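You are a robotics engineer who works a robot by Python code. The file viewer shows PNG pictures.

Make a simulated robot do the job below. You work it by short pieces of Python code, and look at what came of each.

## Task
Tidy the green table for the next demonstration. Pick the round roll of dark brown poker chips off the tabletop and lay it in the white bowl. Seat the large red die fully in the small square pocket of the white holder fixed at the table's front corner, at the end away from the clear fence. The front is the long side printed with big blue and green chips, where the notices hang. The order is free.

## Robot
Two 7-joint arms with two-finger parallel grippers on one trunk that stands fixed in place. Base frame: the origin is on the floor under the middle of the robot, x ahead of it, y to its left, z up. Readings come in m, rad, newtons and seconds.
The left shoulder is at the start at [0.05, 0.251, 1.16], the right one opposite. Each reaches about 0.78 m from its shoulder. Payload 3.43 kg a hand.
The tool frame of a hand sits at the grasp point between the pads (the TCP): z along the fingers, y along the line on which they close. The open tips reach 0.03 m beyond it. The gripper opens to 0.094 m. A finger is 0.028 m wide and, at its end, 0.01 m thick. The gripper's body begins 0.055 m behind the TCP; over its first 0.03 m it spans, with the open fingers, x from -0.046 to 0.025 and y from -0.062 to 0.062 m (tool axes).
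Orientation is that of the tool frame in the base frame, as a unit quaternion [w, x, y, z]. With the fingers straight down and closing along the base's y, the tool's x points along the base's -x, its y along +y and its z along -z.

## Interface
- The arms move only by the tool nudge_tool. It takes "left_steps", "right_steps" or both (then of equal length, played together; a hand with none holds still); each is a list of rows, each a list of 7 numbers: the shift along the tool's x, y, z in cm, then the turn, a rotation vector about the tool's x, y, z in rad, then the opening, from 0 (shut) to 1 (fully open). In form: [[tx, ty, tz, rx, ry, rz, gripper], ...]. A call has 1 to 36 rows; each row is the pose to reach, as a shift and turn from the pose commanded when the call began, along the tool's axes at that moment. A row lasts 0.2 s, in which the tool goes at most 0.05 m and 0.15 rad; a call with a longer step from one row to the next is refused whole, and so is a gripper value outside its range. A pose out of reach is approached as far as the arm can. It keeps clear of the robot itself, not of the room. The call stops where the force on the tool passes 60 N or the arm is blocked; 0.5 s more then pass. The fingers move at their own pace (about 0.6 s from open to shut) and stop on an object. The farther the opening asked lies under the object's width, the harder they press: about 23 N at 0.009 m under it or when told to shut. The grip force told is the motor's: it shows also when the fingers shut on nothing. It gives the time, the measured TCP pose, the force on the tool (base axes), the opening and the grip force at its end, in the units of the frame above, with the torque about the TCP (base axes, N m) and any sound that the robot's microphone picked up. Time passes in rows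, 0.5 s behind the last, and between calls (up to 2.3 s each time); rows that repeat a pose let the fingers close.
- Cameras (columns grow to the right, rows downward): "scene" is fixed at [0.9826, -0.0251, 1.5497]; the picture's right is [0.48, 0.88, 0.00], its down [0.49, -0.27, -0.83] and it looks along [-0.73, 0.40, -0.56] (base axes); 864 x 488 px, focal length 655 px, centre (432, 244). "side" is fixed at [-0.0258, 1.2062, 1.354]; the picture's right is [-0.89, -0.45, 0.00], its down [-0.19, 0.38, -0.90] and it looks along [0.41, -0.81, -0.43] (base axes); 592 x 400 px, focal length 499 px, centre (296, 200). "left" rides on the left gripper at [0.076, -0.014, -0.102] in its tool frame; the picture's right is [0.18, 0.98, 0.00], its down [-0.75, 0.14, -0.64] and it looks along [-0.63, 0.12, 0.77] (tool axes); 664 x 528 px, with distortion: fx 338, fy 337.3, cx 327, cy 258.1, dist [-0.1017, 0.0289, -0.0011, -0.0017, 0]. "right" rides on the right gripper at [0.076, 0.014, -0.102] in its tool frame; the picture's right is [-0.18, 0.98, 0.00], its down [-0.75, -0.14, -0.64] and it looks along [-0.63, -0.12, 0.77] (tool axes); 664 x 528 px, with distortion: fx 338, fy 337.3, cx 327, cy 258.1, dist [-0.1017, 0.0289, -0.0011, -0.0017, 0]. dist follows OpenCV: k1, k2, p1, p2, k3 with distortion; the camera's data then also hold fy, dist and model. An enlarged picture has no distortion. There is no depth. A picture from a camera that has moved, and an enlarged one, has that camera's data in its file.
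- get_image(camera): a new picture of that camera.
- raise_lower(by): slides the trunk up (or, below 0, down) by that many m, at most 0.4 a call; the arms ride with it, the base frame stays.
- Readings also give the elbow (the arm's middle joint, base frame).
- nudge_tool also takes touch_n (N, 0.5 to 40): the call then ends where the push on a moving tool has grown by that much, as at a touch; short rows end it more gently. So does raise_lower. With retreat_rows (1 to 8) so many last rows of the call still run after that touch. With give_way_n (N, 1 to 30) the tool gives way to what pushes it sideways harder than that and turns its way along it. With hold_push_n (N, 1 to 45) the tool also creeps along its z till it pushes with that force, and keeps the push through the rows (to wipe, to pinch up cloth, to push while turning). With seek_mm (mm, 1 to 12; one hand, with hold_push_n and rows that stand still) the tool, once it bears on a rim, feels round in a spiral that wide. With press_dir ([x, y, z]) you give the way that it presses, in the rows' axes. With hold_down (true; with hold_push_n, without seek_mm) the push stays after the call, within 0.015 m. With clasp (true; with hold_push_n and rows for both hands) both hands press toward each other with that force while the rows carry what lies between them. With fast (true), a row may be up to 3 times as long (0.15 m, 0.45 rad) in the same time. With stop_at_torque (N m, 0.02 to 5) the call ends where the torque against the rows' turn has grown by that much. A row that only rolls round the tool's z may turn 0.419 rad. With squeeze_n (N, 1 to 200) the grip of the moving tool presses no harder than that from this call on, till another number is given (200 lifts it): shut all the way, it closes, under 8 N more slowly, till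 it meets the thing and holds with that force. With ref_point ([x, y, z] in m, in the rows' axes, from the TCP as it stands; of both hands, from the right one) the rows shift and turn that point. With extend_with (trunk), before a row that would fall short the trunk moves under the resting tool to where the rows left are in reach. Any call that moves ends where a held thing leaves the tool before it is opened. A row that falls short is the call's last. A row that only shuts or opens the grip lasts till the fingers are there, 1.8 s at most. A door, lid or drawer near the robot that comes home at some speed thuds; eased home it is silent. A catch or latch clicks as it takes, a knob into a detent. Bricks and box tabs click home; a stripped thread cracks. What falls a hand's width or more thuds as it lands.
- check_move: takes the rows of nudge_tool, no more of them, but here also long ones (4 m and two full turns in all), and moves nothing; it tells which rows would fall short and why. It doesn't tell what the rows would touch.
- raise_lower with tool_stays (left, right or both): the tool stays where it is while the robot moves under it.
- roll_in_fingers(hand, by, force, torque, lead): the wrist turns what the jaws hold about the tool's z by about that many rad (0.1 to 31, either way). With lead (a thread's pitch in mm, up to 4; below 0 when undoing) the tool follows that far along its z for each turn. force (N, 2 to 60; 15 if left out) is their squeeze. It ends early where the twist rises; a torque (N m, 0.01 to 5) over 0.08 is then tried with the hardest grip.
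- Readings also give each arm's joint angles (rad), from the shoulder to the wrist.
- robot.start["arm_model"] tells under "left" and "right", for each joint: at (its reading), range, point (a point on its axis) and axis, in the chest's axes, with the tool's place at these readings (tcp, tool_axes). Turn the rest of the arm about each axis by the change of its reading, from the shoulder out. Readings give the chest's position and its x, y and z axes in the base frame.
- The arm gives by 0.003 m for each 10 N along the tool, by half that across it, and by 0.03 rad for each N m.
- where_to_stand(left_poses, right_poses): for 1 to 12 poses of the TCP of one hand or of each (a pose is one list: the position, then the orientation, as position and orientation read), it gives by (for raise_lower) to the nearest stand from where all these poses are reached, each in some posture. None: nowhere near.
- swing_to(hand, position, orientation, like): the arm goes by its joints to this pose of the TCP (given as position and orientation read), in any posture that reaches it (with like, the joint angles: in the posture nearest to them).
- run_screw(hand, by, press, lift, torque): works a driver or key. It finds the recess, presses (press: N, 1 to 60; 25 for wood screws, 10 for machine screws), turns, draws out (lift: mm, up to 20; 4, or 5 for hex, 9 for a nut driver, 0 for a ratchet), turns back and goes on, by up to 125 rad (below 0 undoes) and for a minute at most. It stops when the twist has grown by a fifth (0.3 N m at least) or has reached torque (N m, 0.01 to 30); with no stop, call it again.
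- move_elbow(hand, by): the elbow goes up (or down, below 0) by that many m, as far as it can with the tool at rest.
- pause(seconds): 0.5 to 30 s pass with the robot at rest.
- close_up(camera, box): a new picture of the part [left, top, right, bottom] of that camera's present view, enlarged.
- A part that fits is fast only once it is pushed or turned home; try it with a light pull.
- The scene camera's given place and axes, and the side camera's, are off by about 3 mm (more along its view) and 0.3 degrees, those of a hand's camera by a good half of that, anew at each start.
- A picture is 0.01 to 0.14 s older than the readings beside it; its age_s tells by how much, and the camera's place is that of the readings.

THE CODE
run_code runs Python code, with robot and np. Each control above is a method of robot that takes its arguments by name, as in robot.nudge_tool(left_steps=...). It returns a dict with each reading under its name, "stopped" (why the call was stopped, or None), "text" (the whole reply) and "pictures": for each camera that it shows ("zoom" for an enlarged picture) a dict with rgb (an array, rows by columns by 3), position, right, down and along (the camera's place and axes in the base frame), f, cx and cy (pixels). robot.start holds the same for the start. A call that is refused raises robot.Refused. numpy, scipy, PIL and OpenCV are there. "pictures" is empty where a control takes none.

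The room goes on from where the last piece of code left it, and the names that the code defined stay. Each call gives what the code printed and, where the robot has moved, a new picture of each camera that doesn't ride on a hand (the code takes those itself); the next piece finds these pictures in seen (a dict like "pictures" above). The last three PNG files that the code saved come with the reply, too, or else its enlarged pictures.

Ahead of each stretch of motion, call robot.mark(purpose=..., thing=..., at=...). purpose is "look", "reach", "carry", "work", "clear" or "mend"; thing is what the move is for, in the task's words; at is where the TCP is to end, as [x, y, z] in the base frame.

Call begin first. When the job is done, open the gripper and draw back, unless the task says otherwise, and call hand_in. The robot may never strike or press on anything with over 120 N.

Request:
begin()

```text
The code runs in /workdir/runs/start0.
t: 0.0
left_position: [0.185, 0.2863, 1.226]
left_orientation: [0.001, 0.0, 1.0, 0.0]
left_force: [-0.9, 0.3, 0.1]
left_ft_torque: [-0.02, 0.01, -0.02]
left_width: 0.094
left_grip_force: 0.1
left_joint angles: [0.421, 2.204, 0.496, 2.239, -0.483, 1.792, -2.311]
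left_elbow: [-0.0084, 0.4844, 1.3351]
right_position: [0.4026, 0.0017, 1.1576]
right_orientation: [-0.001, 0.0, 1.0, 0.0]
right_force: [0.1, -0.3, -0.9]
right_ft_torque: [0.02, 0.0, -0.02]
right_width: 0.094
right_grip_force: 0.0
right_joint angles: [2.039, 0.126, -1.543, 1.405, -1.124, 1.724, -1.82]
right_elbow: [0.316, -0.2674, 1.2922]
trunk travel left (down, up): [-0.375, 0.057]
chest position: [0.0005, 0.0001, 1.1599]
chest axes: [[1.0, -0.0002, 0.0], [0.0002, 1.0, 0.0], [0.0, 0.0, 1.0]]
at 0 s; pictures: scene, side
```

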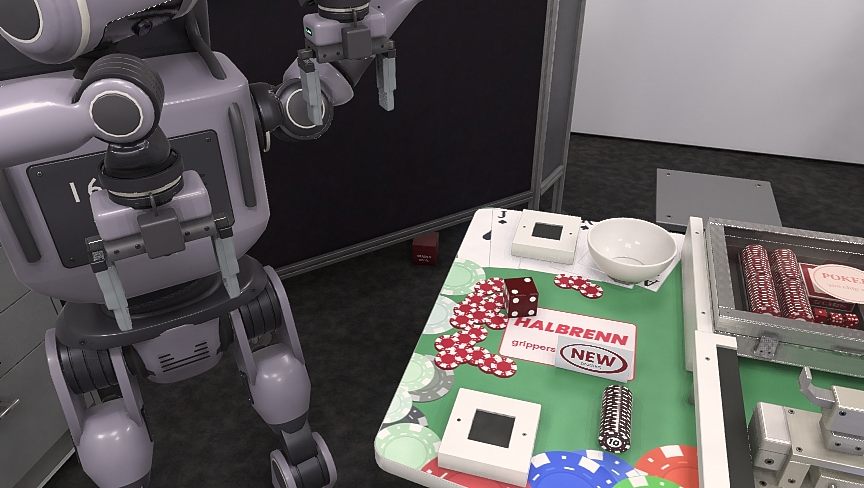

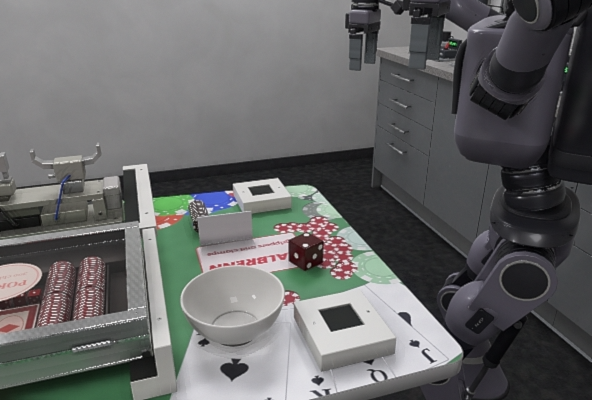

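```python
import numpy as np, cv2
from PIL import Image
print(robot.start.keys())
print(robot.start['arm_model'])
S=robot.start['pictures']
for k,v in S.items(): print(k,{a:(b if a!='rgb' else b.shape) for a,b in v.items()})
Z={}
def zoom(cam,box,name):
    r=robot.close_up(camera=cam,box=box)
    p=r['pictures']['zoom']; Z[name]=p
    Image.fromarray(p['rgb']).save(name+'.png')
    print(name,{a:(b if a!='rgb' else b.shape) for a,b in p.items()})
    return p
zoom('scene',[360,180,864,488],'s_all')
zoom('scene',[420,370,660,488],'s_hold')
zoom('side',[140,160,480,400],'d_all')
```

```text
dict_keys(['stopped', 'text', 't', 'left_position', 'left_orientation', 'left_force', 'left_ft_torque', 'left_width', 'left_grip_force', 'left_joint angles', 'left_elbow', 'right_position', 'right_orientation', 'right_force', 'right_ft_torque', 'right_width', 'right_grip_force', 'right_joint angles', 'right_elbow', 'trunk travel left (down, up)', 'chest position', 'chest axes', 'pictures', 'arm_model'])
{'left': {'at': [0.41993, 2.20435, 0.4948, 2.23908, -0.48433, 1.79298, -2.31116], 'range': [[-1.15192, 2.96706], [-0.40143, 2.56563], [-2.56563, 2.56563], [0.03491, 2.51327], [-2.86234, 2.86234], [-2.00713, 2.00713], [-3.00197, 3.00197]], 'point': [[0.05, 0.1867, 0.0], [0.05, 0.2511, 0.0], [0.0284, 0.3231, 0.0483], [-0.0089, 0.4853, 0.1751], [0.056, 0.4282, 0.2127], [0.1848, 0.2871, 0.2559], [0.1848, 0.2871, 0.2009]], 'axis': [[0.0, -1.0, 0.0], [0.9131, 0.0, 0.4077], [0.2414, -0.8059, -0.5406], [0.7228, 0.521, -0.454], [-0.6578, 0.7201, -0.2209], [0.7383, 0.6745, 0.0001], [-0.0005, 0.0004, 1.0]], 'slides': [False, False, False, False, False, False, False], 'tcp': [0.1849, 0.2871, 0.0659], 'tool_axes': [[-1.0, 0.0, -0.0005], [0.0, 1.0, -0.0004], [0.0005, -0.0004, -1.0]]}, 'right': {'at':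 [2.03785, 0.12566, -1.54287, 1.40429, -1.12382, 1.72491, -1.82073], 'range': [[-1.15192, 2.96706], [-0.40143, 2.56563], [-2.56563, 2.56563], [0.03491, 2.51327], [-2.86234, 2.86234], [-2.00713, 2.00713], [-3.00197, 3.00197]], 'point': [[0.05, -0.1867, 0.0], [0.05, -0.2511, 0.0], [0.1291, -0.2623, 0.0399], [0.3156, -0.2686, 0.1346], [0.3553, -0.1861, 0.1573], [0.4032, 0.0013, 0.1875], [0.4033, 0.0014, 0.1325]], 'axis': [[0.0, -1.0, 0.0], [0.4502, 0.0, -0.8929], [0.8859, -0.1253, 0.4467], [-0.4532, -0.0277, 0.891], [0.2447, 0.9572, 0.1542], [-0.9688, 0.2477, 0.0], [0.0002, 0.0008, -1.0]], 'slides': [False, False, False, False, False, False, False], 'tcp': [0.4033, 0.0015, -0.0025], 'tool_axes': [[-1.0, 0.0003, -0.0001], [0.0003, 1.0, 0.0008], [0.0002, 0.0008, -1.0]]}}
scene {'position': array([ 0.9826, -0.0251,  1.5497]), 'right': array([0.4829, 0.8757, 0.    ]), 'down': array([ 0.487 , -0.2685, -0.8311]), 'along': array([-0.7278,  0.4013, -0.5561]), 'f': 655.1, 'cx': 432.0, 'cy': 244.0, 'age_s': 0.034, 'rgb': (488, 864, 3)}
right {'position': array([0.3273, 0.0161, 1.2591]), 'right': array([0.1859, 0.9826, 0.0012]), 'down': array([ 0.7533, -0.1433,  0.6419]), 'along': array([ 0.6309, -0.1184, -0.7668]), 'f': 338.0, 'cx': 327.0, 'cy': 258.1, 'fy': 337.3, 'dist': array([-0.1017,  0.0289, -0.0011, -0.0017,  0.    ]), 'model': 'radial', 'age_s': 0.055, 'rgb': (528, 664, 3)}
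left {'position': array([0.1081, 0.274 , 1.3289]), 'right': array([-1.851e-01,  9.827e-01, -5.000e-04]), 'down': array([0.754 , 0.1424, 0.6413]), 'along': array([ 0.6303,  0.1183, -0.7673]), 'f': 338.0, 'cx': 327.0, 'cy': 258.1, 'fy': 337.3, 'dist': array([-0.1017,  0.0289, -0.0011, -0.0017,  0.    ]), 'model': 'radial', 'age_s': 0.044, 'rgb': (528, 664, 3)}
side {'position': array([-0.0258,  1.2062,  1.354 ]), 'right': array([-0.8921, -0.4519,  0.    ]), 'down': array([-0.1927,  0.3804, -0.9045]), 'along': array([ 0.4088, -0.8069, -0.4264]), 'f': 499.3, 'cx': 296.0, 'cy': 200.0, 'age_s': 0.041, 'rgb': (400, 592, 3)}
s_all {'position': array([ 0.9826, -0.0251,  1.5497]), 'right': array([0.4829, 0.8757, 0.    ]), 'down': array([ 0.487 , -0.2685, -0.8311]), 'along': array([-0.7278,  0.4013, -0.5561]), 'f': 1037.9, 'cx': 179.5, 'cy': 101.4, 'age_s': 0.034, 'rgb': (488, 864, 3)}
s_hold {'position': array([ 0.9826, -0.0251,  1.5497]), 'right': array([0.4829, 0.8757, 0.    ]), 'down': array([ 0.487 , -0.2685, -0.8311]), 'along': array([-0.7278,  0.4013, -0.5561]), 'f': 2358.4, 'cx': 43.2, 'cy': -390.4, 'age_s': 0.034, 'rgb': (488, 864, 3)}
d_all {'position': array([-0.0258,  1.2062,  1.354 ]), 'right': array([-0.8921, -0.4519,  0.    ]), 'down': array([-0.1927,  0.3804, -0.9045]), 'along': array([ 0.4088, -0.8069, -0.4264]), 'f': 832.2, 'cx': 272.7, 'cy': 66.7, 'age_s': 0.041, 'rgb': (400, 592, 3)}
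at 0 s; pictures: s_all.png, s_hold.png, d_all.png
```

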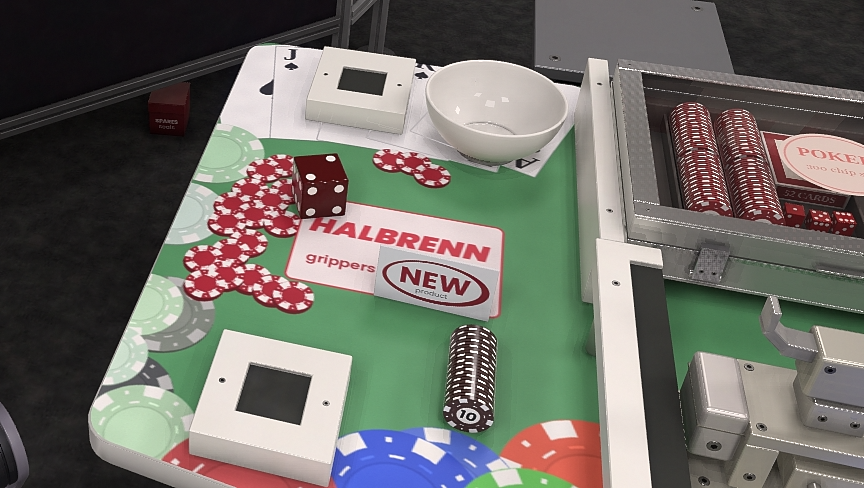

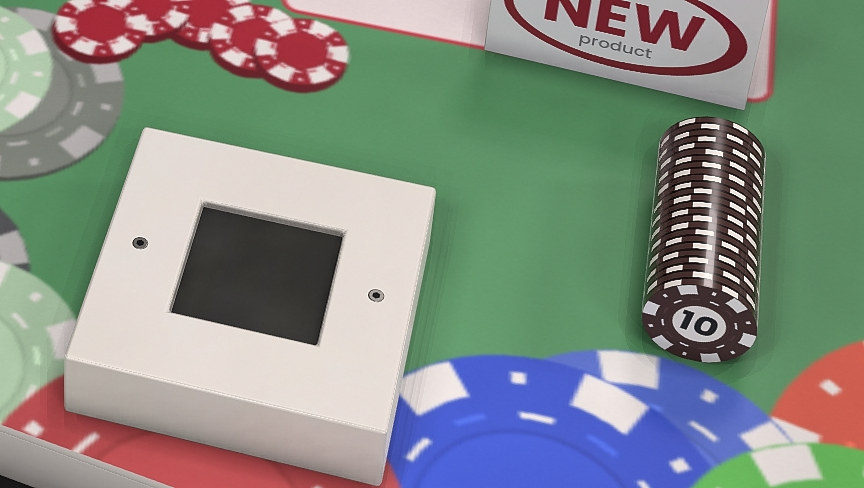

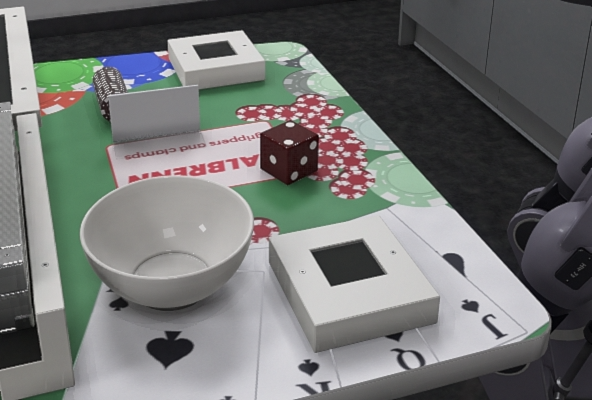

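```python
for c in ['left','right']:
    p=robot.get_image(camera=c)['pictures'][c]; Z[c+'0']=p
    Image.fromarray(p['rgb']).save(c+'0.png')
zoom('scene',[450,245,594,326],'s_die')
```

```text
s_die {'position': array([ 0.9826, -0.0251,  1.5497]), 'right': array([0.4829, 0.8757, 0.    ]), 'down': array([ 0.487 , -0.2685, -0.8311]), 'along': array([-0.7278,  0.4013, -0.5561]), 'f': 3930.6, 'cx': -108.0, 'cy': -5.0, 'age_s': 0.034, 'rgb': (488, 864, 3)}
at 0 s; pictures: left0.png, right0.png, s_die.png
```

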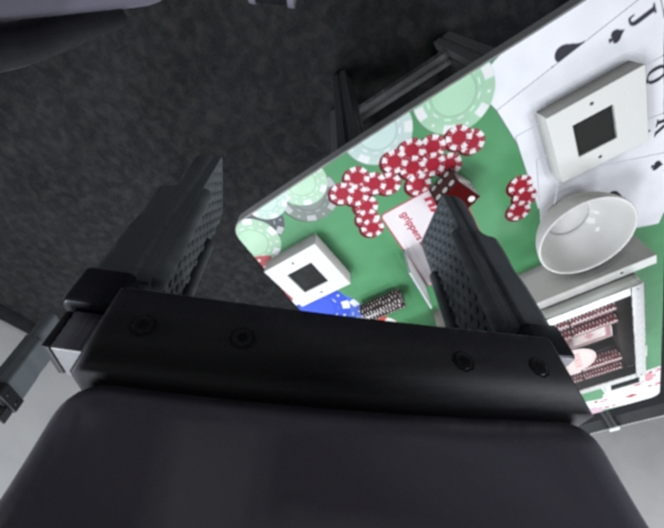

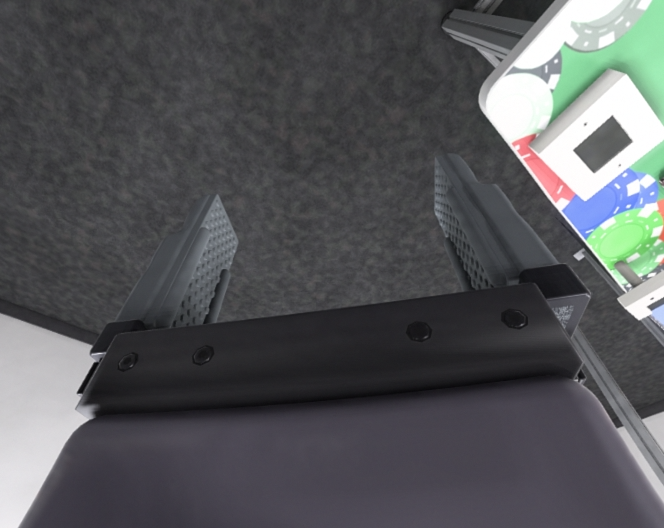

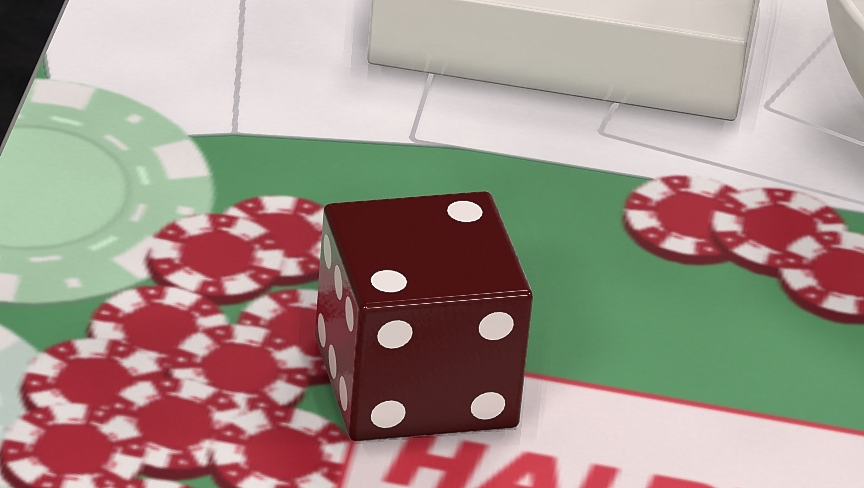

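```python
zoom('side',[256,220,355,287],'d_die')
zoom('side',[210,160,309,227],'d_hold')
zoom('side',[165,180,264,247],'d_roll')
```

```text
d_die {'position': array([-0.0258,  1.2062,  1.354 ]), 'right': array([-0.8921, -0.4519,  0.    ]), 'down': array([-0.1927,  0.3804, -0.9045]), 'along': array([ 0.4088, -0.8069, -0.4264]), 'f': 2981.1, 'cx': 239.3, 'cy': -119.4, 'age_s': 0.041, 'rgb': (400, 592, 3)}
d_hold {'position': array([-0.0258,  1.2062,  1.354 ]), 'right': array([-0.8921, -0.4519,  0.    ]), 'down': array([-0.1927,  0.3804, -0.9045]), 'along': array([ 0.4088, -0.8069, -0.4264]), 'f': 2981.1, 'cx': 513.9, 'cy': 238.8, 'age_s': 0.041, 'rgb': (400, 592, 3)}
d_roll {'position': array([-0.0258,  1.2062,  1.354 ]), 'right': array([-0.8921, -0.4519,  0.    ]), 'down': array([-0.1927,  0.3804, -0.9045]), 'along': array([ 0.4088, -0.8069, -0.4264]), 'f': 2981.1, 'cx': 782.6, 'cy': 119.4, 'age_s': 0.041, 'rgb': (400, 592, 3)}
at 0 s; pictures: d_die.png, d_hold.png, d_roll.png
```

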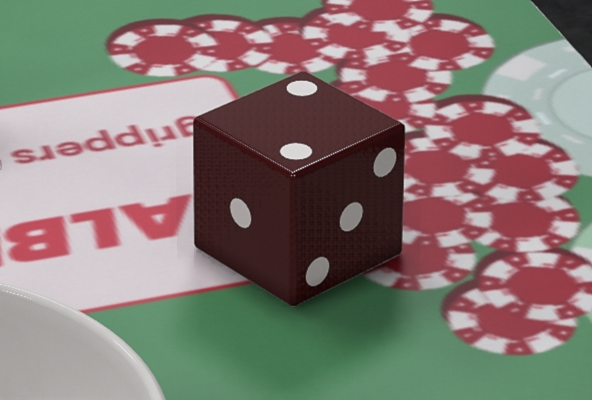

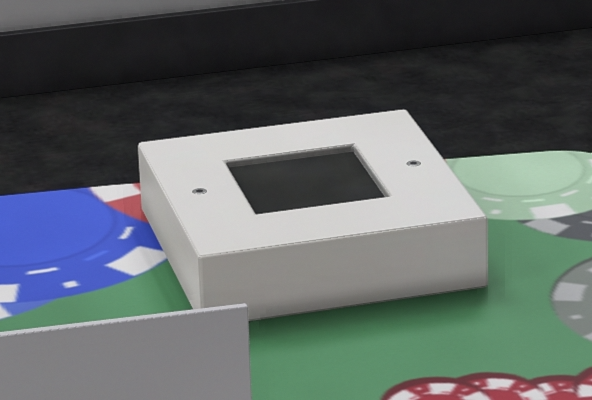

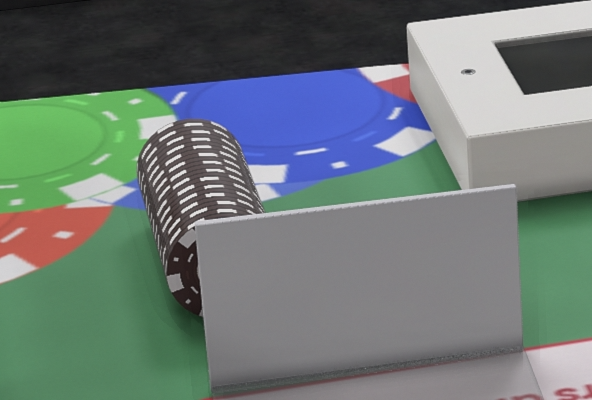

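```python
zoom('scene',[420,395,564,476],'s_pock')
zoom('scene',[540,375,684,456],'s_roll')
zoom('scene',[560,208,704,289],'s_bowl')
```

```text
s_pock {'position': array([ 0.9826, -0.0251,  1.5497]), 'right': array([0.4829, 0.8757, 0.    ]), 'down': array([ 0.487 , -0.2685, -0.8311]), 'along': array([-0.7278,  0.4013, -0.5561]), 'f': 3930.6, 'cx': 72.0, 'cy': -905.0, 'age_s': 0.034, 'rgb': (488, 864, 3)}
s_roll {'position': array([ 0.9826, -0.0251,  1.5497]), 'right': array([0.4829, 0.8757, 0.    ]), 'down': array([ 0.487 , -0.2685, -0.8311]), 'along': array([-0.7278,  0.4013, -0.5561]), 'f': 3930.6, 'cx': -648.0, 'cy': -785.0, 'age_s': 0.034, 'rgb': (488, 864, 3)}
s_bowl {'position': array([ 0.9826, -0.0251,  1.5497]), 'right': array([0.4829, 0.8757, 0.    ]), 'down': array([ 0.487 , -0.2685, -0.8311]), 'along': array([-0.7278,  0.4013, -0.5561]), 'f': 3930.6, 'cx': -768.0, 'cy': 217.0, 'age_s': 0.034, 'rgb': (488, 864, 3)}
at 0 s; pictures: s_pock.png, s_roll.png, s_bowl.png
```

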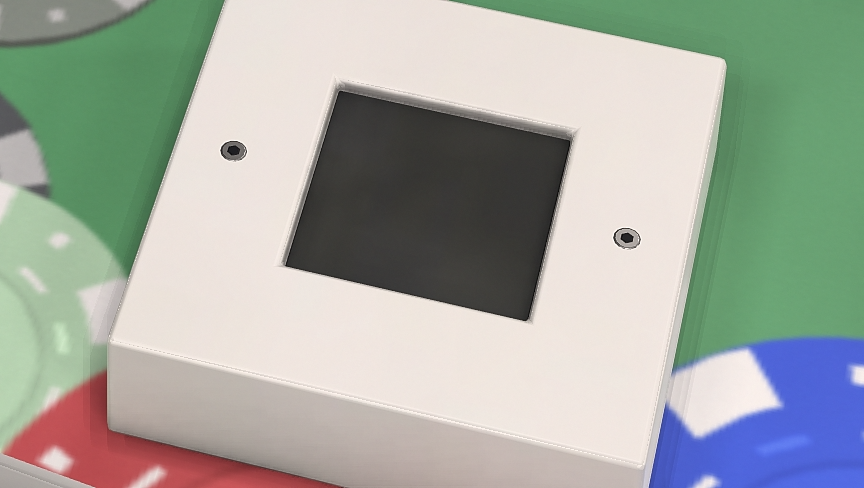

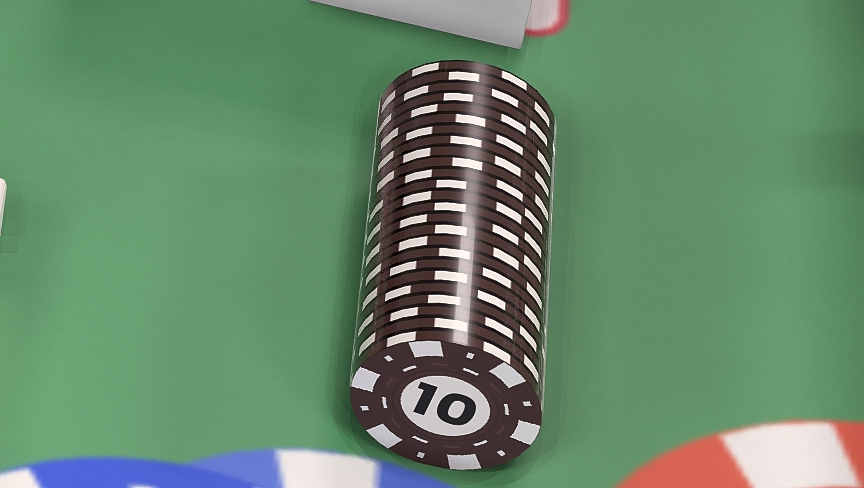

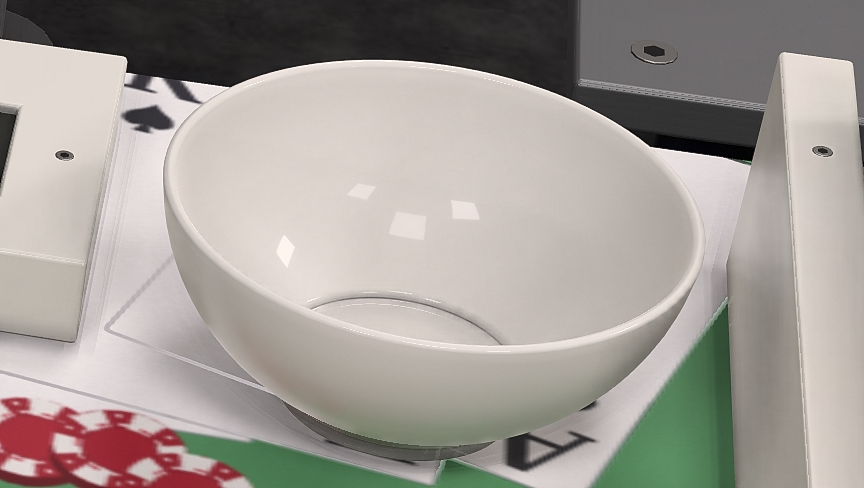

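```python
def ray(p,uv):
    u,v=uv
    if 'dist' in p and p.get('dist') is not None:
        K=np.array([[p['f'],0,p['cx']],[0,p['fy'],p['cy']],[0,0,1]])
        x,y=cv2.undistortPointsIter(np.array([[[u,v]]],float),K,np.array(p['dist']),None,None,(3,100,1e-9))[0,0]
    else:
        x=(u-p['cx'])/p['f']; y=(v-p['cy'])/p.get('fy',p['f'])
    d=x*np.array(p['right'])+y*np.array(p['down'])+np.array(p['along'])
    return np.array(p['position']),d/np.linalg.norm(d)
def tri(*obs):
    A=np.zeros((3,3));b=np.zeros(3);R=[]
    for n,uv in obs:
        o,d=ray(Z[n],uv);M=np.eye(3)-np.outer(d,d);A+=M;b+=M@o;R.append((o,M))
    X=np.linalg.solve(A,b)
    return X,[round(np.linalg.norm(M@(X-o))*1000,1) for o,M in R]
def onz(n,uv,z):
    o,d=ray(Z[n],uv);return o+d*(z-o[2])/d[2]
def proj(p,X):
    if isinstance(p,str):p=Z[p]
    X=np.atleast_2d(X)-p['position']
    c=np.stack([X@p['right'],X@p['down'],X@p['along']],1)
    if p.get('dist') is not None:
        K=np.array([[p['f'],0,p['cx']],[0,p['fy'],p['cy']],[0,0,1]])
        return cv2.projectPoints(c,np.zeros(3),np.zeros(3),K,np.array(p['dist']))[0][:,0]
    return np.stack([p['cx']+p['f']*c[:,0]/c[:,2],p['cy']+p.get('fy',p['f'])*c[:,1]/c[:,2]],1)
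np.set_printoptions(precision=4,suppress=True,linewidth=160)
for nm,a,b in [('A',('s_hold',(66,357)),('d_hold',(407,110))),('B',('s_hold',(386,432)),('d_hold',(139,143))),('C',('s_hold',(436,188)),('d_hold',(200,258))),('D',('s_hold',(145,127)),('d_hold',(487,217))),
  ('scrL',('s_pock',(233.5,150.5)),('d_hold',(413.5,163))),('scrR',('s_pock',(627,238)),('d_hold',(199.5,191))),
  ('Dbot',('s_hold',(66,410)),('d_hold',(407,175))),
  ('pip1',('s_die',(388.5,281)),('d_die',(302,88))),('pip2',('s_die',(464.5,211.5)),('d_die',(296,151))),
  ('dieFL',('s_die',(363,306)),('d_die',(303,71))),('dieFR',('s_die',(532,292)),('d_die',(194,118))),('dieBR',('s_die',(490,191)),('d_die',(294,175))),('dieBL',('s_die',(325,206)),('d_die',(405,123))),
  ('dieFRb',('s_die',(520,427)),('d_die',(194,246))),
  ('chip',('s_hold',(302,52)),('d_die',(161,47)))]:
    print(nm,*tri(a,b))
```

```text
A [0.5183 0.236  0.8862] [np.float64(3.9), np.float64(3.9)]
B [0.5967 0.3135 0.8868] [np.float64(4.2), np.float64(4.2)]
C [0.5185 0.3924 0.8871] [np.float64(4.3), np.float64(4.3)]
D [0.4407 0.3146 0.8873] [np.float64(3.4), np.float64(3.4)]
scrL [0.4888 0.2837 0.8876] [np.float64(3.5), np.float64(3.5)]
scrR [0.5492 0.3436 0.8878] [np.float64(4.0), np.float64(4.0)]
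Dbot [0.5184 0.2363 0.8576] [np.float64(3.7), np.float64(3.7)]
pip1 [0.3203 0.4875 0.9065] [np.float64(3.4), np.float64(3.4)]
pip2 [0.3053 0.5229 0.9068] [np.float64(3.4), np.float64(3.4)]
dieFL [0.3253 0.4762 0.9057] [np.float64(3.2), np.float64(3.2)]
dieFR [0.342  0.5181 0.9061] [np.float64(3.7), np.float64(3.7)]
dieBR [0.3003 0.5349 0.9063] [np.float64(3.6), np.float64(3.6)]
dieBL [0.2838 0.492  0.9059] [np.float64(3.4), np.float64(3.4)]
dieFRb [0.3429 0.518  0.8605] [np.float64(4.1), np.float64(4.1)]
chip [0.4133 0.4069 0.8592] [np.float64(3.5), np.float64(3.5)]
at 0 s; pictures: none, as the robot has not moved
```

```python
zoom('right',[520,60,664,210],'r_hold')
zoom('left',[250,220,420,340],'l_hold')
zoom('left',[400,130,540,240],'l_die')
```

```text
r_hold {'position': array([0.3273, 0.0161, 1.2591]), 'right': array([0.1859, 0.9826, 0.0012]), 'down': array([ 0.7533, -0.1433,  0.6419]), 'along': array([ 0.6309, -0.1184, -0.7668]), 'f': 1053.2, 'cx': -526.9, 'cy': 678.6, 'age_s': 0.055, 'rgb': (524, 664, 3)}
l_hold {'position': array([0.1081, 0.274 , 1.3289]), 'right': array([-0.1851,  0.9827, -0.0005]), 'down': array([0.754 , 0.1424, 0.6413]), 'along': array([ 0.6303,  0.1183, -0.7673]), 'f': 1302.3, 'cx': 299.7, 'cy': 175.2, 'age_s': 0.044, 'rgb': (524, 664, 3)}
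l_die {'position': array([0.1081, 0.274 , 1.3289]), 'right': array([-0.1851,  0.9827, -0.0005]), 'down': array([0.754 , 0.1424, 0.6413]), 'along': array([ 0.6303,  0.1183, -0.7673]), 'f': 1479.8, 'cx': -321.4, 'cy': 597.5, 'age_s': 0.044, 'rgb': (524, 664, 3)}
at 0 s; pictures: r_hold.png, l_hold.png, l_die.png
```

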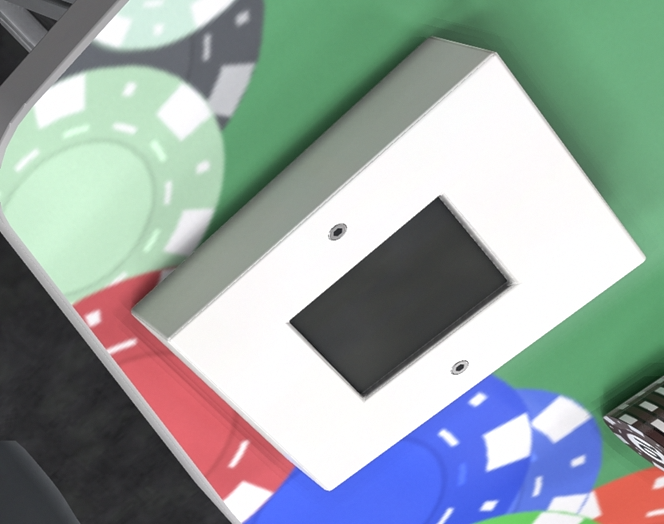

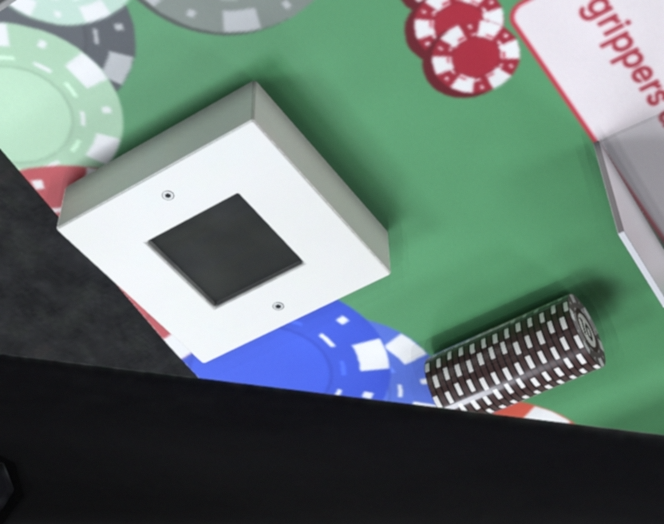

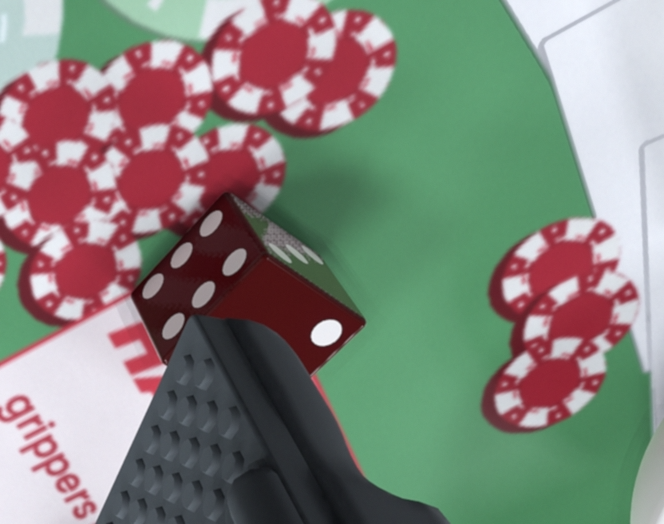

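```python
zoom('left',[520,50,664,290],'l_rear')
zoom('scene',[480,195,624,276],'s_rear')
zoom('side',[270,275,420,376],'d_rear')
```

```text
l_rear {'position': array([0.1081, 0.274 , 1.3289]), 'right': array([-0.1851,  0.9827, -0.0005]), 'down': array([0.754 , 0.1424, 0.6413]), 'along': array([ 0.6303,  0.1183, -0.7673]), 'f': 669.8, 'cx': -93.4, 'cy': 453.4, 'age_s': 0.044, 'rgb': (524, 664, 3)}
s_rear {'position': array([ 0.9826, -0.0251,  1.5497]), 'right': array([0.4829, 0.8757, 0.    ]), 'down': array([ 0.487 , -0.2685, -0.8311]), 'along': array([-0.7278,  0.4013, -0.5561]), 'f': 3930.6, 'cx': -288.0, 'cy': 295.0, 'age_s': 0.034, 'rgb': (488, 864, 3)}
d_rear {'position': array([-0.0258,  1.2062,  1.354 ]), 'right': array([-0.8921, -0.4519,  0.    ]), 'down': array([-0.1927,  0.3804, -0.9045]), 'along': array([ 0.4088, -0.8069, -0.4264]), 'f': 1970.7, 'cx': 102.6, 'cy': -295.3, 'age_s': 0.041, 'rgb': (400, 592, 3)}
at 0 s; pictures: l_rear.png, s_rear.png, d_rear.png
```

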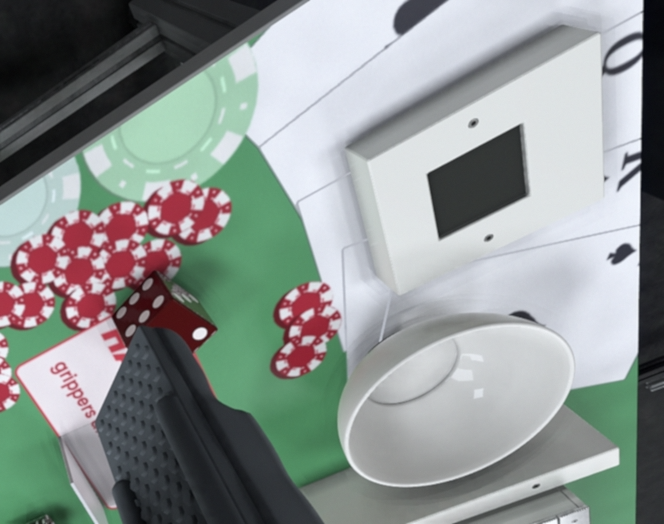

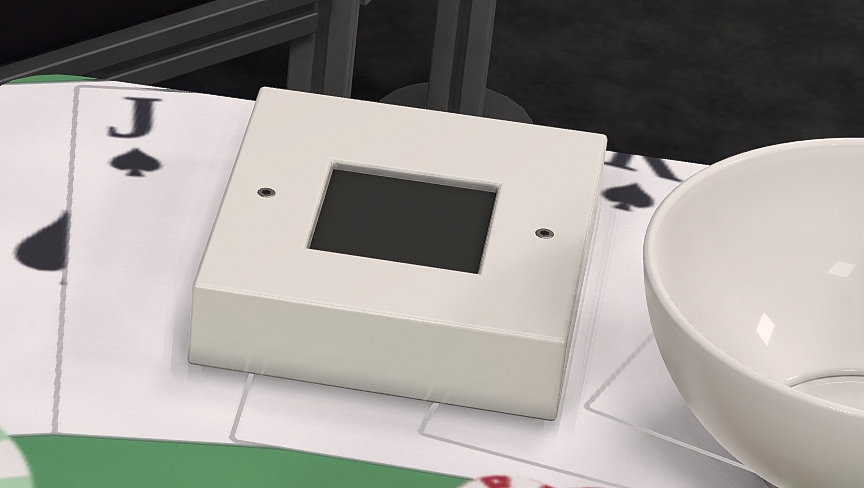

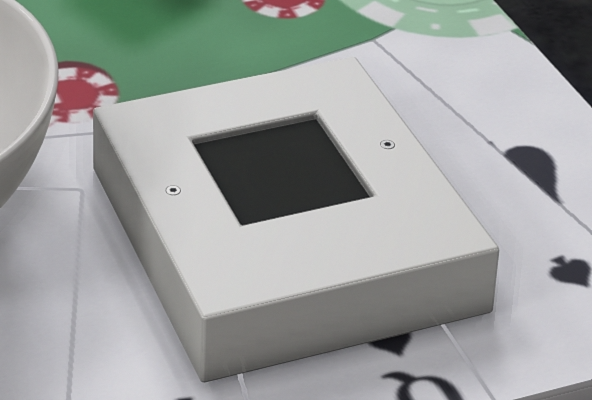

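```python
zoom('side',[165,255,300,346],'d_bowl')
zoom('scene',[600,200,864,488],'s_fence')
zoom('side',[0,100,240,400],'d_fence')
```

```text
d_bowl {'position': array([-0.0258,  1.2062,  1.354 ]), 'right': array([-0.8921, -0.4519,  0.    ]), 'down': array([-0.1927,  0.3804, -0.9045]), 'along': array([ 0.4088, -0.8069, -0.4264]), 'f': 2189.7, 'cx': 574.5, 'cy': -240.7, 'age_s': 0.041, 'rgb': (400, 592, 3)}
s_fence {'position': array([ 0.9826, -0.0251,  1.5497]), 'right': array([0.4829, 0.8757, 0.    ]), 'down': array([ 0.487 , -0.2685, -0.8311]), 'along': array([-0.7278,  0.4013, -0.5561]), 'f': 1110.0, 'cx': 132.0, 'cy': 74.6, 'age_s': 0.034, 'rgb': (488, 864, 3)}
d_fence {'position': array([-0.0258,  1.2062,  1.354 ]), 'right': array([-0.8921, -0.4519,  0.    ]), 'down': array([-0.1927,  0.3804, -0.9045]), 'along': array([ 0.4088, -0.8069, -0.4264]), 'f': 665.8, 'cx': 394.7, 'cy': 133.3, 'age_s': 0.041, 'rgb': (400, 592, 3)}
at 0 s; pictures: d_bowl.png, s_fence.png, d_fence.png
```

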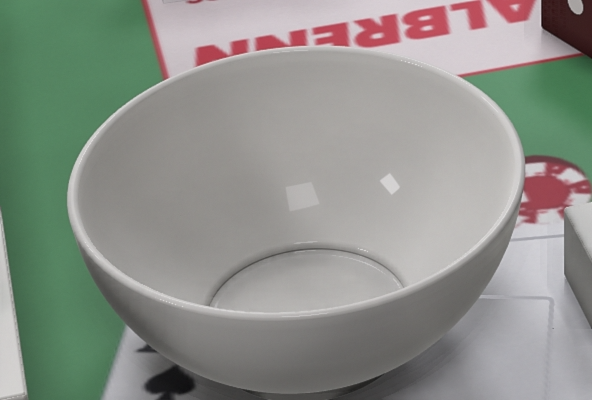

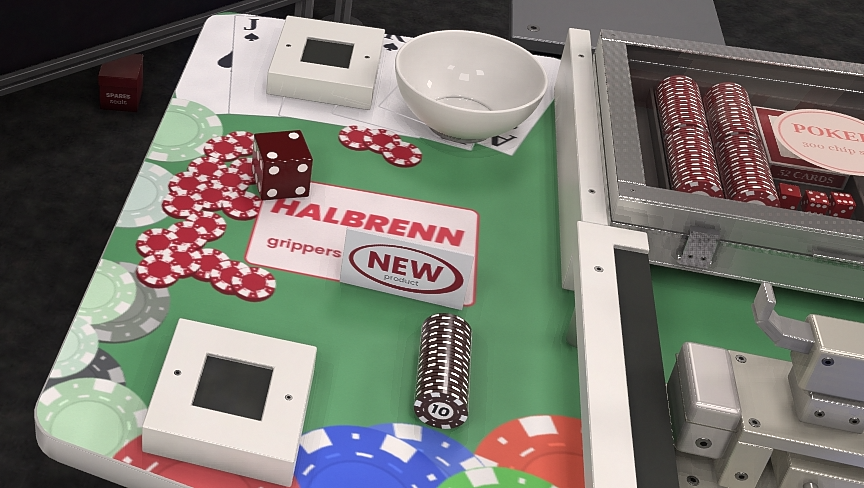

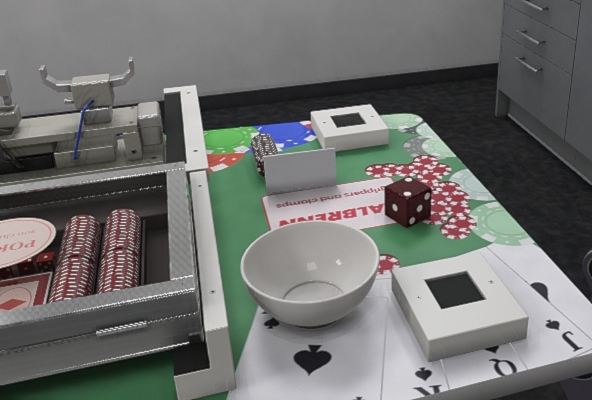

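```python
from scipy.optimize import least_squares
from scipy.spatial.transform import Rotation as Rot
OBS={
'A':[('s_hold',(66,357)),('d_hold',(407,110)),('r_hold',(169,339)),('l_hold',(57,229))],
'B':[('s_hold',(386,432)),('d_hold',(139,143)),('r_hold',(329,491)),('l_hold',(204,363))],
'C':[('s_hold',(436,188)),('d_hold',(200,258)),('r_hold',(646,259)),('l_hold',(390,272))],
'D':[('s_hold',(145,127)),('d_hold',(487,217)),('r_hold',(496,54)),('l_hold',(254,119))],
'scrL':[('s_pock',(233.5,150.5)),('d_hold',(413.5,163)),('r_hold',(337.5,232)),('l_hold',(168,195.5))],
'scrR':[('s_pock',(627,238)),('d_hold',(199.5,191)),('r_hold',(460,367.5)),('l_hold',(278.5,306.5))],
'Db':[('d_hold',(487,286)),('r_hold',(433,37)),('l_hold',(254,82))],
'Ab':[('s_hold',(66,410)),('r_hold',(132,313))],
'pip1':[('s_die',(388.5,281)),('d_die',(302,88))],
'pip2':[('s_die',(464.5,211.5)),('d_die',(296,151)),('l_die',(326,332.5))],
'dFL':[('s_die',(363,306)),('d_die',(303,71))],
'dFR':[('s_die',(532,292)),('d_die',(194,118))],
'dBR':[('s_die',(490,191)),('d_die',(294,175)),('l_die',(366,323))],
'dBL':[('s_die',(325,206)),('d_die',(405,123)),('l_die',(266,251))],
'dFRb':[('s_die',(520,427)),('d_die',(194,246))],
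'rsL':[('s_rear',(266,192)),('d_rear',(387.5,144.5)),('l_rear',(473.5,123))],
'rsR':[('s_rear',(544.5,233)),('d_rear',(173,190)),('l_rear',(488.5,238))],
'rB':[('s_rear',(565,339)),('d_rear',(93,109)),('l_rear',(399,294))],
'rC':[('s_rear',(607,135)),('d_rear',(204,318)),('l_rear',(603,196))],
'rD':[('s_rear',(261,87)),('d_rear',(498,249)),('l_rear',(600,34))],
}
def camof(n): return {'s':'scene','d':'side','l':'left0','r':'right0'}[n[0]]
cams=['scene','side','left0','right0']
def corr(p,c):
    R=Rot.from_rotvec(c[3:]).as_matrix();q=dict(p)
    q['position']=np.array(p['position'])+c[:3]
    for k in['right','down','along']:q[k]=R@np.array(p[k])
    return q
names=list(OBS)
X0=np.array([tri(*OBS[n])[0] for n in names])
def res(x):
    C=x[:24].reshape(4,6);X=x[24:].reshape(-1,3);r=[]
    for i,c in enumerate(cams):
        s=1 if i<2 else .6
        r+=list(C[i,:3]/(.003*s))+list(C[i,3:]/(np.radians(.3)*s))
    for j,n in enumerate(names):
        for im,uv in OBS[n]:
            r+=list((proj(corr(Z[im],C[cams.index(camof(im))]),X[j])[0]-uv)/1.2)
    P=dict(zip(names,X))
    for k in ['B','C','D','scrL','scrR','rsL','rsR','rB','rC','rD']: r.append((P[k][2]-P['A'][2])/.0005)
    return np.array(r)
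sol=least_squares(res,np.r_[np.zeros(24),X0.ravel()],x_scale=.001)
CC=dict(zip(cams,sol.x[:24].reshape(4,6)));PT=dict(zip(names,sol.x[24:].reshape(-1,3)))
print(np.sqrt(np.mean(sol.fun[24:]**2)))
for k,v in CC.items():print(k,v[:3]*1000,np.degrees(v[3:]))
for k,v in PT.items():print(k,v)
Zraw=dict(Z)
for n in list(Z):
    Z[n]=corr(Zraw[n],CC[camof(n)])
```

```text
0.49010039017282875
scene [-3.1998  3.4817 -2.0109] [-0.2529  0.0749  0.0783]
side [-0.4125  4.4711  0.3017] [-0.074  -0.2723  0.1277]
left0 [ 1.8392 -2.153  -0.6225] [ 0.0091 -0.0136 -0.2408]
right0 [-0.5387 -0.71    1.2378] [-0.0283 -0.0458  0.1003]
A [0.5215 0.2353 0.8899]
B [0.5993 0.3128 0.8899]
C [0.5216 0.3906 0.8895]
D [0.4442 0.3131 0.8897]
scrL [0.492  0.2825 0.8904]
scrR [0.552  0.3426 0.8904]
Db [0.4443 0.3133 0.8614]
Ab [0.5222 0.2353 0.8622]
pip1 [0.3235 0.485  0.9072]
pip2 [0.3085 0.5204 0.9073]
dFL [0.3285 0.4737 0.9065]
dFR [0.3451 0.5157 0.9067]
dBR [0.3035 0.5322 0.9066]
dBL [0.2865 0.4898 0.9062]
dFRb [0.3458 0.5158 0.8611]
rsL [0.1526 0.627  0.8902]
rsR [0.2135 0.6876 0.8903]
rB [0.2618 0.6566 0.8899]
rC [0.1766 0.7421 0.8897]
rD [0.0988 0.6638 0.8897]
at 0 s; pictures: none, as the robot has not moved
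```

```python
def zoom(cam,box,name,save=True,c=None):
    r=robot.close_up(camera=cam,box=box)
    p=r['pictures']['zoom']; Zraw[name]=p
    if c is None: c=CC.get({'scene':'scene','side':'side'}.get(cam,''),np.zeros(6))
    Z[name]=corr(p,c)
    if save: Image.fromarray(p['rgb']).save(name+'.png')
    return p
def gam(img,g=.5): return (255*(img/255.)**g).astype(np.uint8)
def crop(n,box,s,g=1):
    im=Z[n]['rgb'][box[1]:box[3],box[0]:box[2]]
    return cv2.resize(gam(im,g),None,fx=s,fy=s,interpolation=cv2.INTER_CUBIC)
Image.fromarray(crop('s_pock',[260,60,600,340],3,.55)).save('a.png')
Image.fromarray(crop('d_hold',[200,125,420,230],4,.55)).save('b.png')
zoom('right',[565,105,640,180],'r_pock',False,CC['right0'])
Image.fromarray(gam(Z['r_pock']['rgb'],.6)).save('c.png')
```

```text
at 0 s; pictures: a.png, b.png, c.png
```

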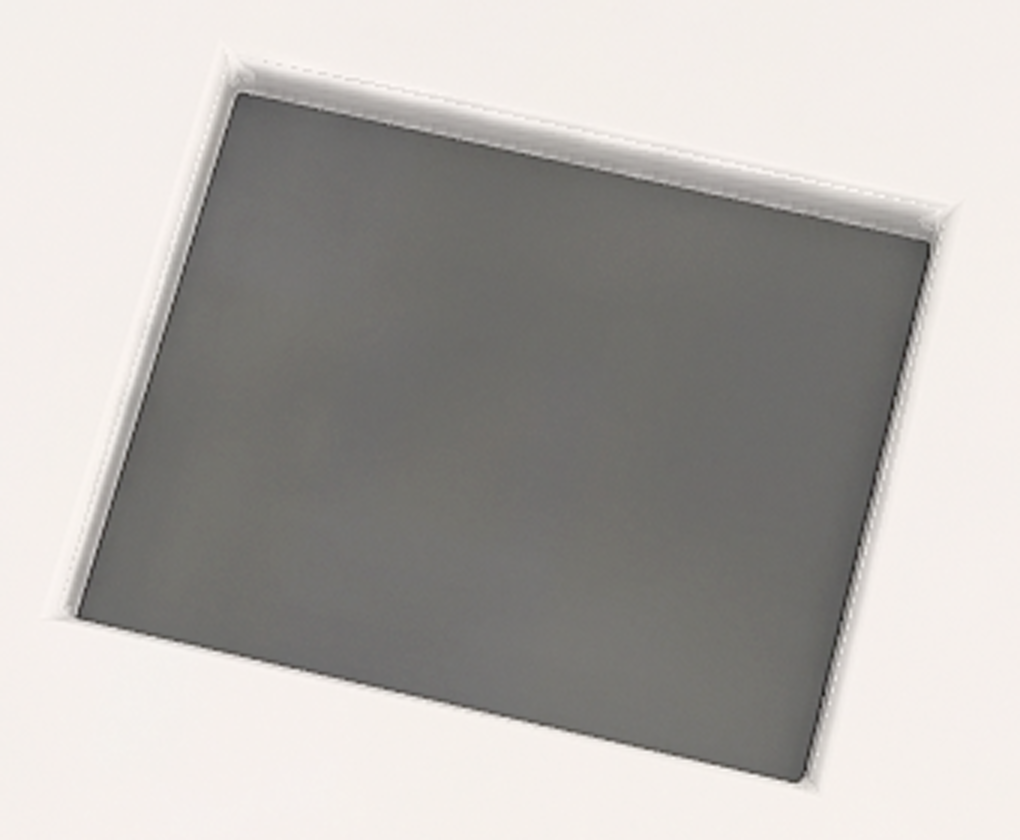

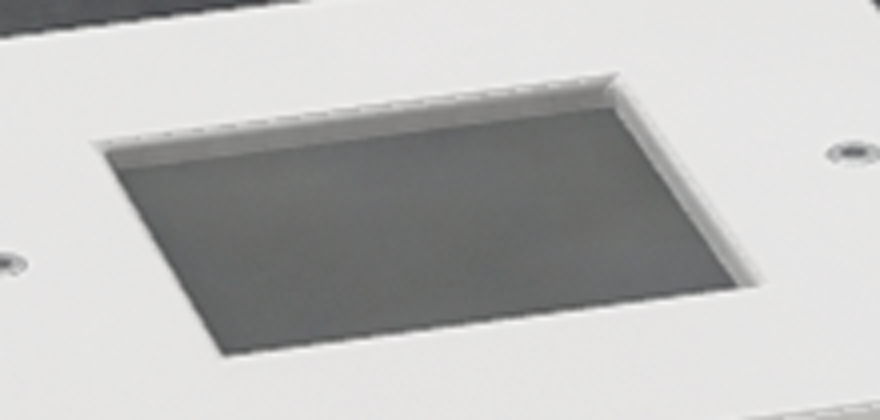

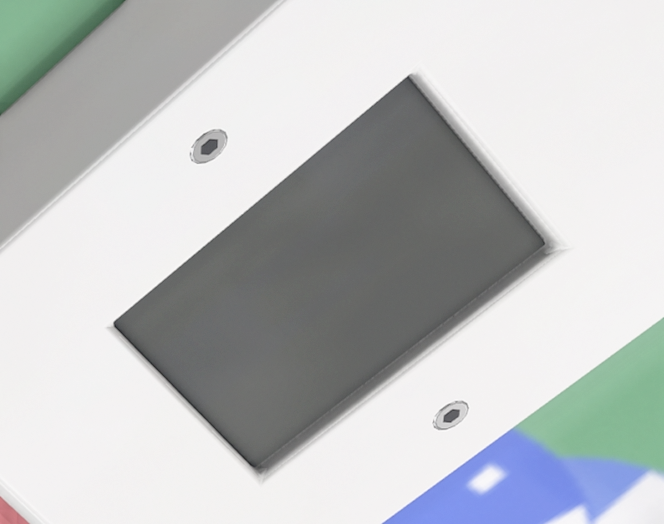

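```python
zt=.8899
ac=lambda u,v:(260+(u+.5)/3-.5,60+(v+.5)/3-.5)
bc=lambda u,v:(200+(u+.5)/4-.5,125+(v+.5)/4-.5)
out=np.array([onz('s_pock',ac(*p),zt) for p in [(222,45),(960,206),(818,795),(46,617)]])
print(out,np.linalg.norm(out-np.roll(out,1,0),axis=1),out.mean(0))
print('floor C',tri(('s_pock',ac(931,243)),('r_pock',(545,243))))
print('floor A',tri(('d_hold',bc(616,107)),('s_pock',ac(78,616))))
for z in [.888,.887,.886]:
    f=np.array([onz('s_pock',ac(*p),z) for p in [(237,93),(931,243)]]);print(z,f,np.linalg.norm(f[0]-f[1]))
Hc=np.mean([PT[k] for k in 'ABCD'],0);print('holder',Hc,(PT['scrL']+PT['scrR'])/2)
ang=lambda a,b:np.degrees(np.arctan2(*(b-a)[1::-1]))
print([ang(PT[a],PT[b]) for a,b in ['AB','DC','AD','BC',('scrL','scrR')]])
Dc=np.mean([PT[k] for k in ['dFL','dFR','dBR','dBL']],0);print('die',Dc,(PT['pip1']+PT['pip2'])/2)
print([(ang(PT[a],PT[b]),np.linalg.norm(PT[a]-PT[b])) for a,b in [('dFL','dFR'),('dBL','dBR'),('dFL','dBL'),('dFR','dBR')]],ang(PT['pip1'],PT['pip2'])-45)
zT=.8615
# roll
print('roll front centre',onz('s_roll',(445,405),zT+.0197))
print('sign', tri(('s_all',(378,248)),('d_roll',(515,185))), tri(('s_all',(500,270)),('d_roll',(196,224))), onz('s_hold',(486,50),zT),onz('s_hold',(745,109),zT),onz('d_roll',(212,396),zT),onz('d_roll',(523,351),zT))
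print('roll rear centre', onz('l_hold',(587,329),zT+.0197))
# bowl rim
rim={'s_bowl':[(164,175),(200,105),(280,68),(370,59),(480,69),(580,102),(660,155),(705,235)],'d_bowl':[(68,200),(100,126),(180,70),(310,44),(420,58),(500,105),(524,165)],'l_rear':[(338,425),(352,378),(400,333),(470,313),(540,322),(575,370),(540,435),(480,472),(420,487),(360,474)]}
def rr(x):
    return [np.linalg.norm(onz(n,uv,x[2])[:2]-x[:2])-x[3] for n in rim for uv in rim[n]]
s=least_squares(rr,[.3,.73,.93,.07]);print('bowl',s.x,np.round(s.fun*1000,1));Bc=s.x
fl={'s_bowl':[(310,308),(345,294),(385,291),(440,302),(480,322),(503,343)],'d_bowl':[(210,303),(232,270),(270,253),(320,247),(370,256),(403,285)],'l_rear':[(372,402),(400,403),(430,390),(452,366),(457,342)]}
s=least_squares(lambda x:[np.linalg.norm(onz(n,uv,x[2])[:2]-x[:2])-x[3] for n in fl for uv in fl[n]],[.3,.73,.87,.03]);print('bowl floor',s.x,np.round(s.fun*1000,1))
```

```text
[[0.4838 0.3128 0.8899]
 [0.5224 0.3511 0.8899]
 [0.5604 0.3128 0.8899]
 [0.522  0.2746 0.8899]] [0.054  0.0544 0.054  0.0542] [0.5222 0.3128 0.8899]
floor C (array([0.5222, 0.349 , 0.887 ]), [np.float64(0.0), np.float64(0.0)])
floor A (array([0.5218, 0.2776, 0.8879]), [np.float64(0.2), np.float64(0.2)])
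0.888 [[0.4868 0.3123 0.888 ]
 [0.5229 0.3484 0.888 ]] 0.05109450947361635
0.887 [[0.486  0.3128 0.887 ]
 [0.5222 0.349  0.887 ]] 0.05117196188189867
0.886 [[0.4853 0.3133 0.886 ]
 [0.5215 0.3495 0.886 ]] 0.05124941429018095
holder [0.5217 0.313  0.8898] [0.522  0.3125 0.8904]
[np.float64(44.88204262249597), np.float64(45.06103655556865), np.float64(134.82380643155767), np.float64(134.96654356473985), np.float64(45.01777408216323)]
die [0.3159 0.5028 0.9065] [0.316  0.5027 0.9073]
[(np.float64(68.37374580670118), np.float64(0.04513841621474029)), (np.float64(68.12390924076077), np.float64(0.04567419609499625)), (np.float64(159.04289135552338), np.float64(0.04497265688831824)), (np.float64(158.36257229667126), np.float64(0.04476924595572957))] 68.04277477147564
roll front centre [0.6107 0.4388 0.8812]
sign (array([0.4519, 0.4684, 0.9204]), [np.float64(0.5), np.float64(0.5)]) (array([0.5268, 0.5416, 0.9222]), [np.float64(0.3), np.float64(0.3)]) [0.4521 0.4709 0.8615] [0.5282 0.5403 0.8615] [0.5238 0.545  0.8615] [0.4487 0.4741 0.8615]
roll rear centre [0.5497 0.4976 0.8812]
bowl [0.3257 0.7226 0.9243 0.0805] [-7.1 -3.3  0.2  1.5  3.2  2.4 -0.3 -4.  -5.6 -2.4  1.8  1.8  0.1 -3.1 -6.4 -1.9  8.1 12.   2.8 -5.1 -1.7  5.6  4.7  1.1 -4.3]
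bowl floor [0.3259 0.7232 0.8712 0.0343] [-1.3  0.3  1.3  1.2  0.4 -0.3 -0.7  1.   0.1 -0.8 -0.2 -0.3  1.6 -0.3 -1.3 -1.9  1. ]
at 0 s; pictures: none, as the robot has not moved
```

```python
print('rail screw',tri(('s_bowl',(822,151)),('d_fence',(213,292)),('l_rear',(536,486))))
print('rail2 corner',tri(('s_fence',(578,221)),('d_fence',(208,168))))
print('rail2 screw',tri(('s_fence',(598,269)),('d_fence',(196,150))))
rim['l_rear']=[(470,313),(540,322),(575,370),(540,435),(480,472),(420,487),(360,474)]
rim['s_bowl']=[(168,175),(200,109),(280,71),(370,62),(480,72),(580,105),(660,158),(702,235),(640,322),(510,349),(370,332),(230,268)]
rim['d_bowl']=[(72,200),(102,129),(180,73),(310,47),(420,61),(498,107),(521,165),(470,256),(380,301),(260,317),(130,287)]
s=least_squares(rr,[.3,.73,.93,.07]);print('bowl',s.x,np.round(s.fun*1000,1));Bc=s.x
def circ(c,r,ax):
    ax=np.array(ax,float);ax/=np.linalg.norm(ax);u=np.cross(ax,[0.1,0.2,1]);u/=np.linalg.norm(u);v=np.cross(ax,u)
    t=np.linspace(0,2*np.pi,60);return np.array(c)+r*(np.outer(np.cos(t),u)+np.outer(np.sin(t),v))
def overlay(n,curves,fn):
    im=Z[n]['rgb'].copy()
    for c in curves: cv2.polylines(im,[(proj(n,c)*16).astype(np.int32)],False,(255,255,0),1,cv2.LINE_AA,4)
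    if fn: Image.fromarray(im).save(fn)
    return im
R0=np.array([.6107,.4388,.8812]);R1=np.array([.5497,.4976,.8812])
cv=[circ(R0,.0197,R1-R0),circ(R1,.0197,R1-R0)]
overlay('s_roll',cv,'a.png')
Image.fromarray(np.vstack([overlay('l_hold',cv,None)[200:,:],cv2.copyMakeBorder(overlay('d_roll',cv,None),0,0,0,72,0)])).save('b.png')
overlay('s_bowl',[circ(Bc[:3],Bc[3],[0,0,1])],'c.png')

def Ryaw(psi): return Rot.from_euler('z',psi,degrees=True)*Rot.from_quat([0,1,0,0])
def qw(R): x,y,z,w=R.as_quat();return [w,x,y,z]
def Rq(q): return Rot.from_quat([q[1],q[2],q[3],q[0]])
cur={'p':np.array(robot.start['left_position']),'R':Rq(robot.start['left_orientation'])}
def row(p,R,g): 
    return list(cur['R'].inv().apply(np.array(p)-cur['p'])*100)+list((cur['R'].inv()*R).as_rotvec())+[float(g)]
W=[([.316,.503,.98],-21.7),([.316,.503,.917],-21.7),([.316,.503,.99],-21.7),([.522,.313,.99],-45),([.522,.313,.92],-45),([.522,.313,1.0],-45),([.58,.468,.99],-44),([.58,.468,.896],-44),([.58,.468,1.01],-44),([.326,.723,1.01],0),([.326,.723,.90],0),([.326,.723,1.05],0)]
print(robot.check_move(left_steps=[row(p,Ryaw(a),1) for p,a in W])['text'])
```

```text
rail screw (array([0.3725, 0.8248, 0.9386]), [np.float64(0.3), np.float64(0.8), np.float64(0.7)])
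rail2 corner (array([0.5503, 0.6282, 0.9395]), [np.float64(0.1), np.float64(0.1)])
rail2 screw (array([0.5991, 0.5967, 0.9413]), [np.float64(0.0), np.float64(0.0)])
bowl [0.3255 0.7235 0.9283 0.0749] [-1.7 -2.  -1.5 -2.  -0.7 -0.6 -1.  -1.  -0.4 -0.5 -0.9 -1.4 -2.2 -1.9  0.5 -0.2 -0.5 -0.9 -1.7 -1.2 -1.  -1.2 -0.7 12.   1.2  0.   4.7  4.   2.2  0.8]
left hand would fall short: row 1, 2, 3, 4, 5, 6, 7, 8, 9, 10, 11, 12 (row 1: joint 7 at its end (1 is at the shoulder); short by 0.086 m and 0.105 rad; another posture of the arm reaches the last pose; with extend_with the robot looks for a place from which the rows are in reach)
at 0 s; pictures: scene, side, a.png, b.png, c.png
```

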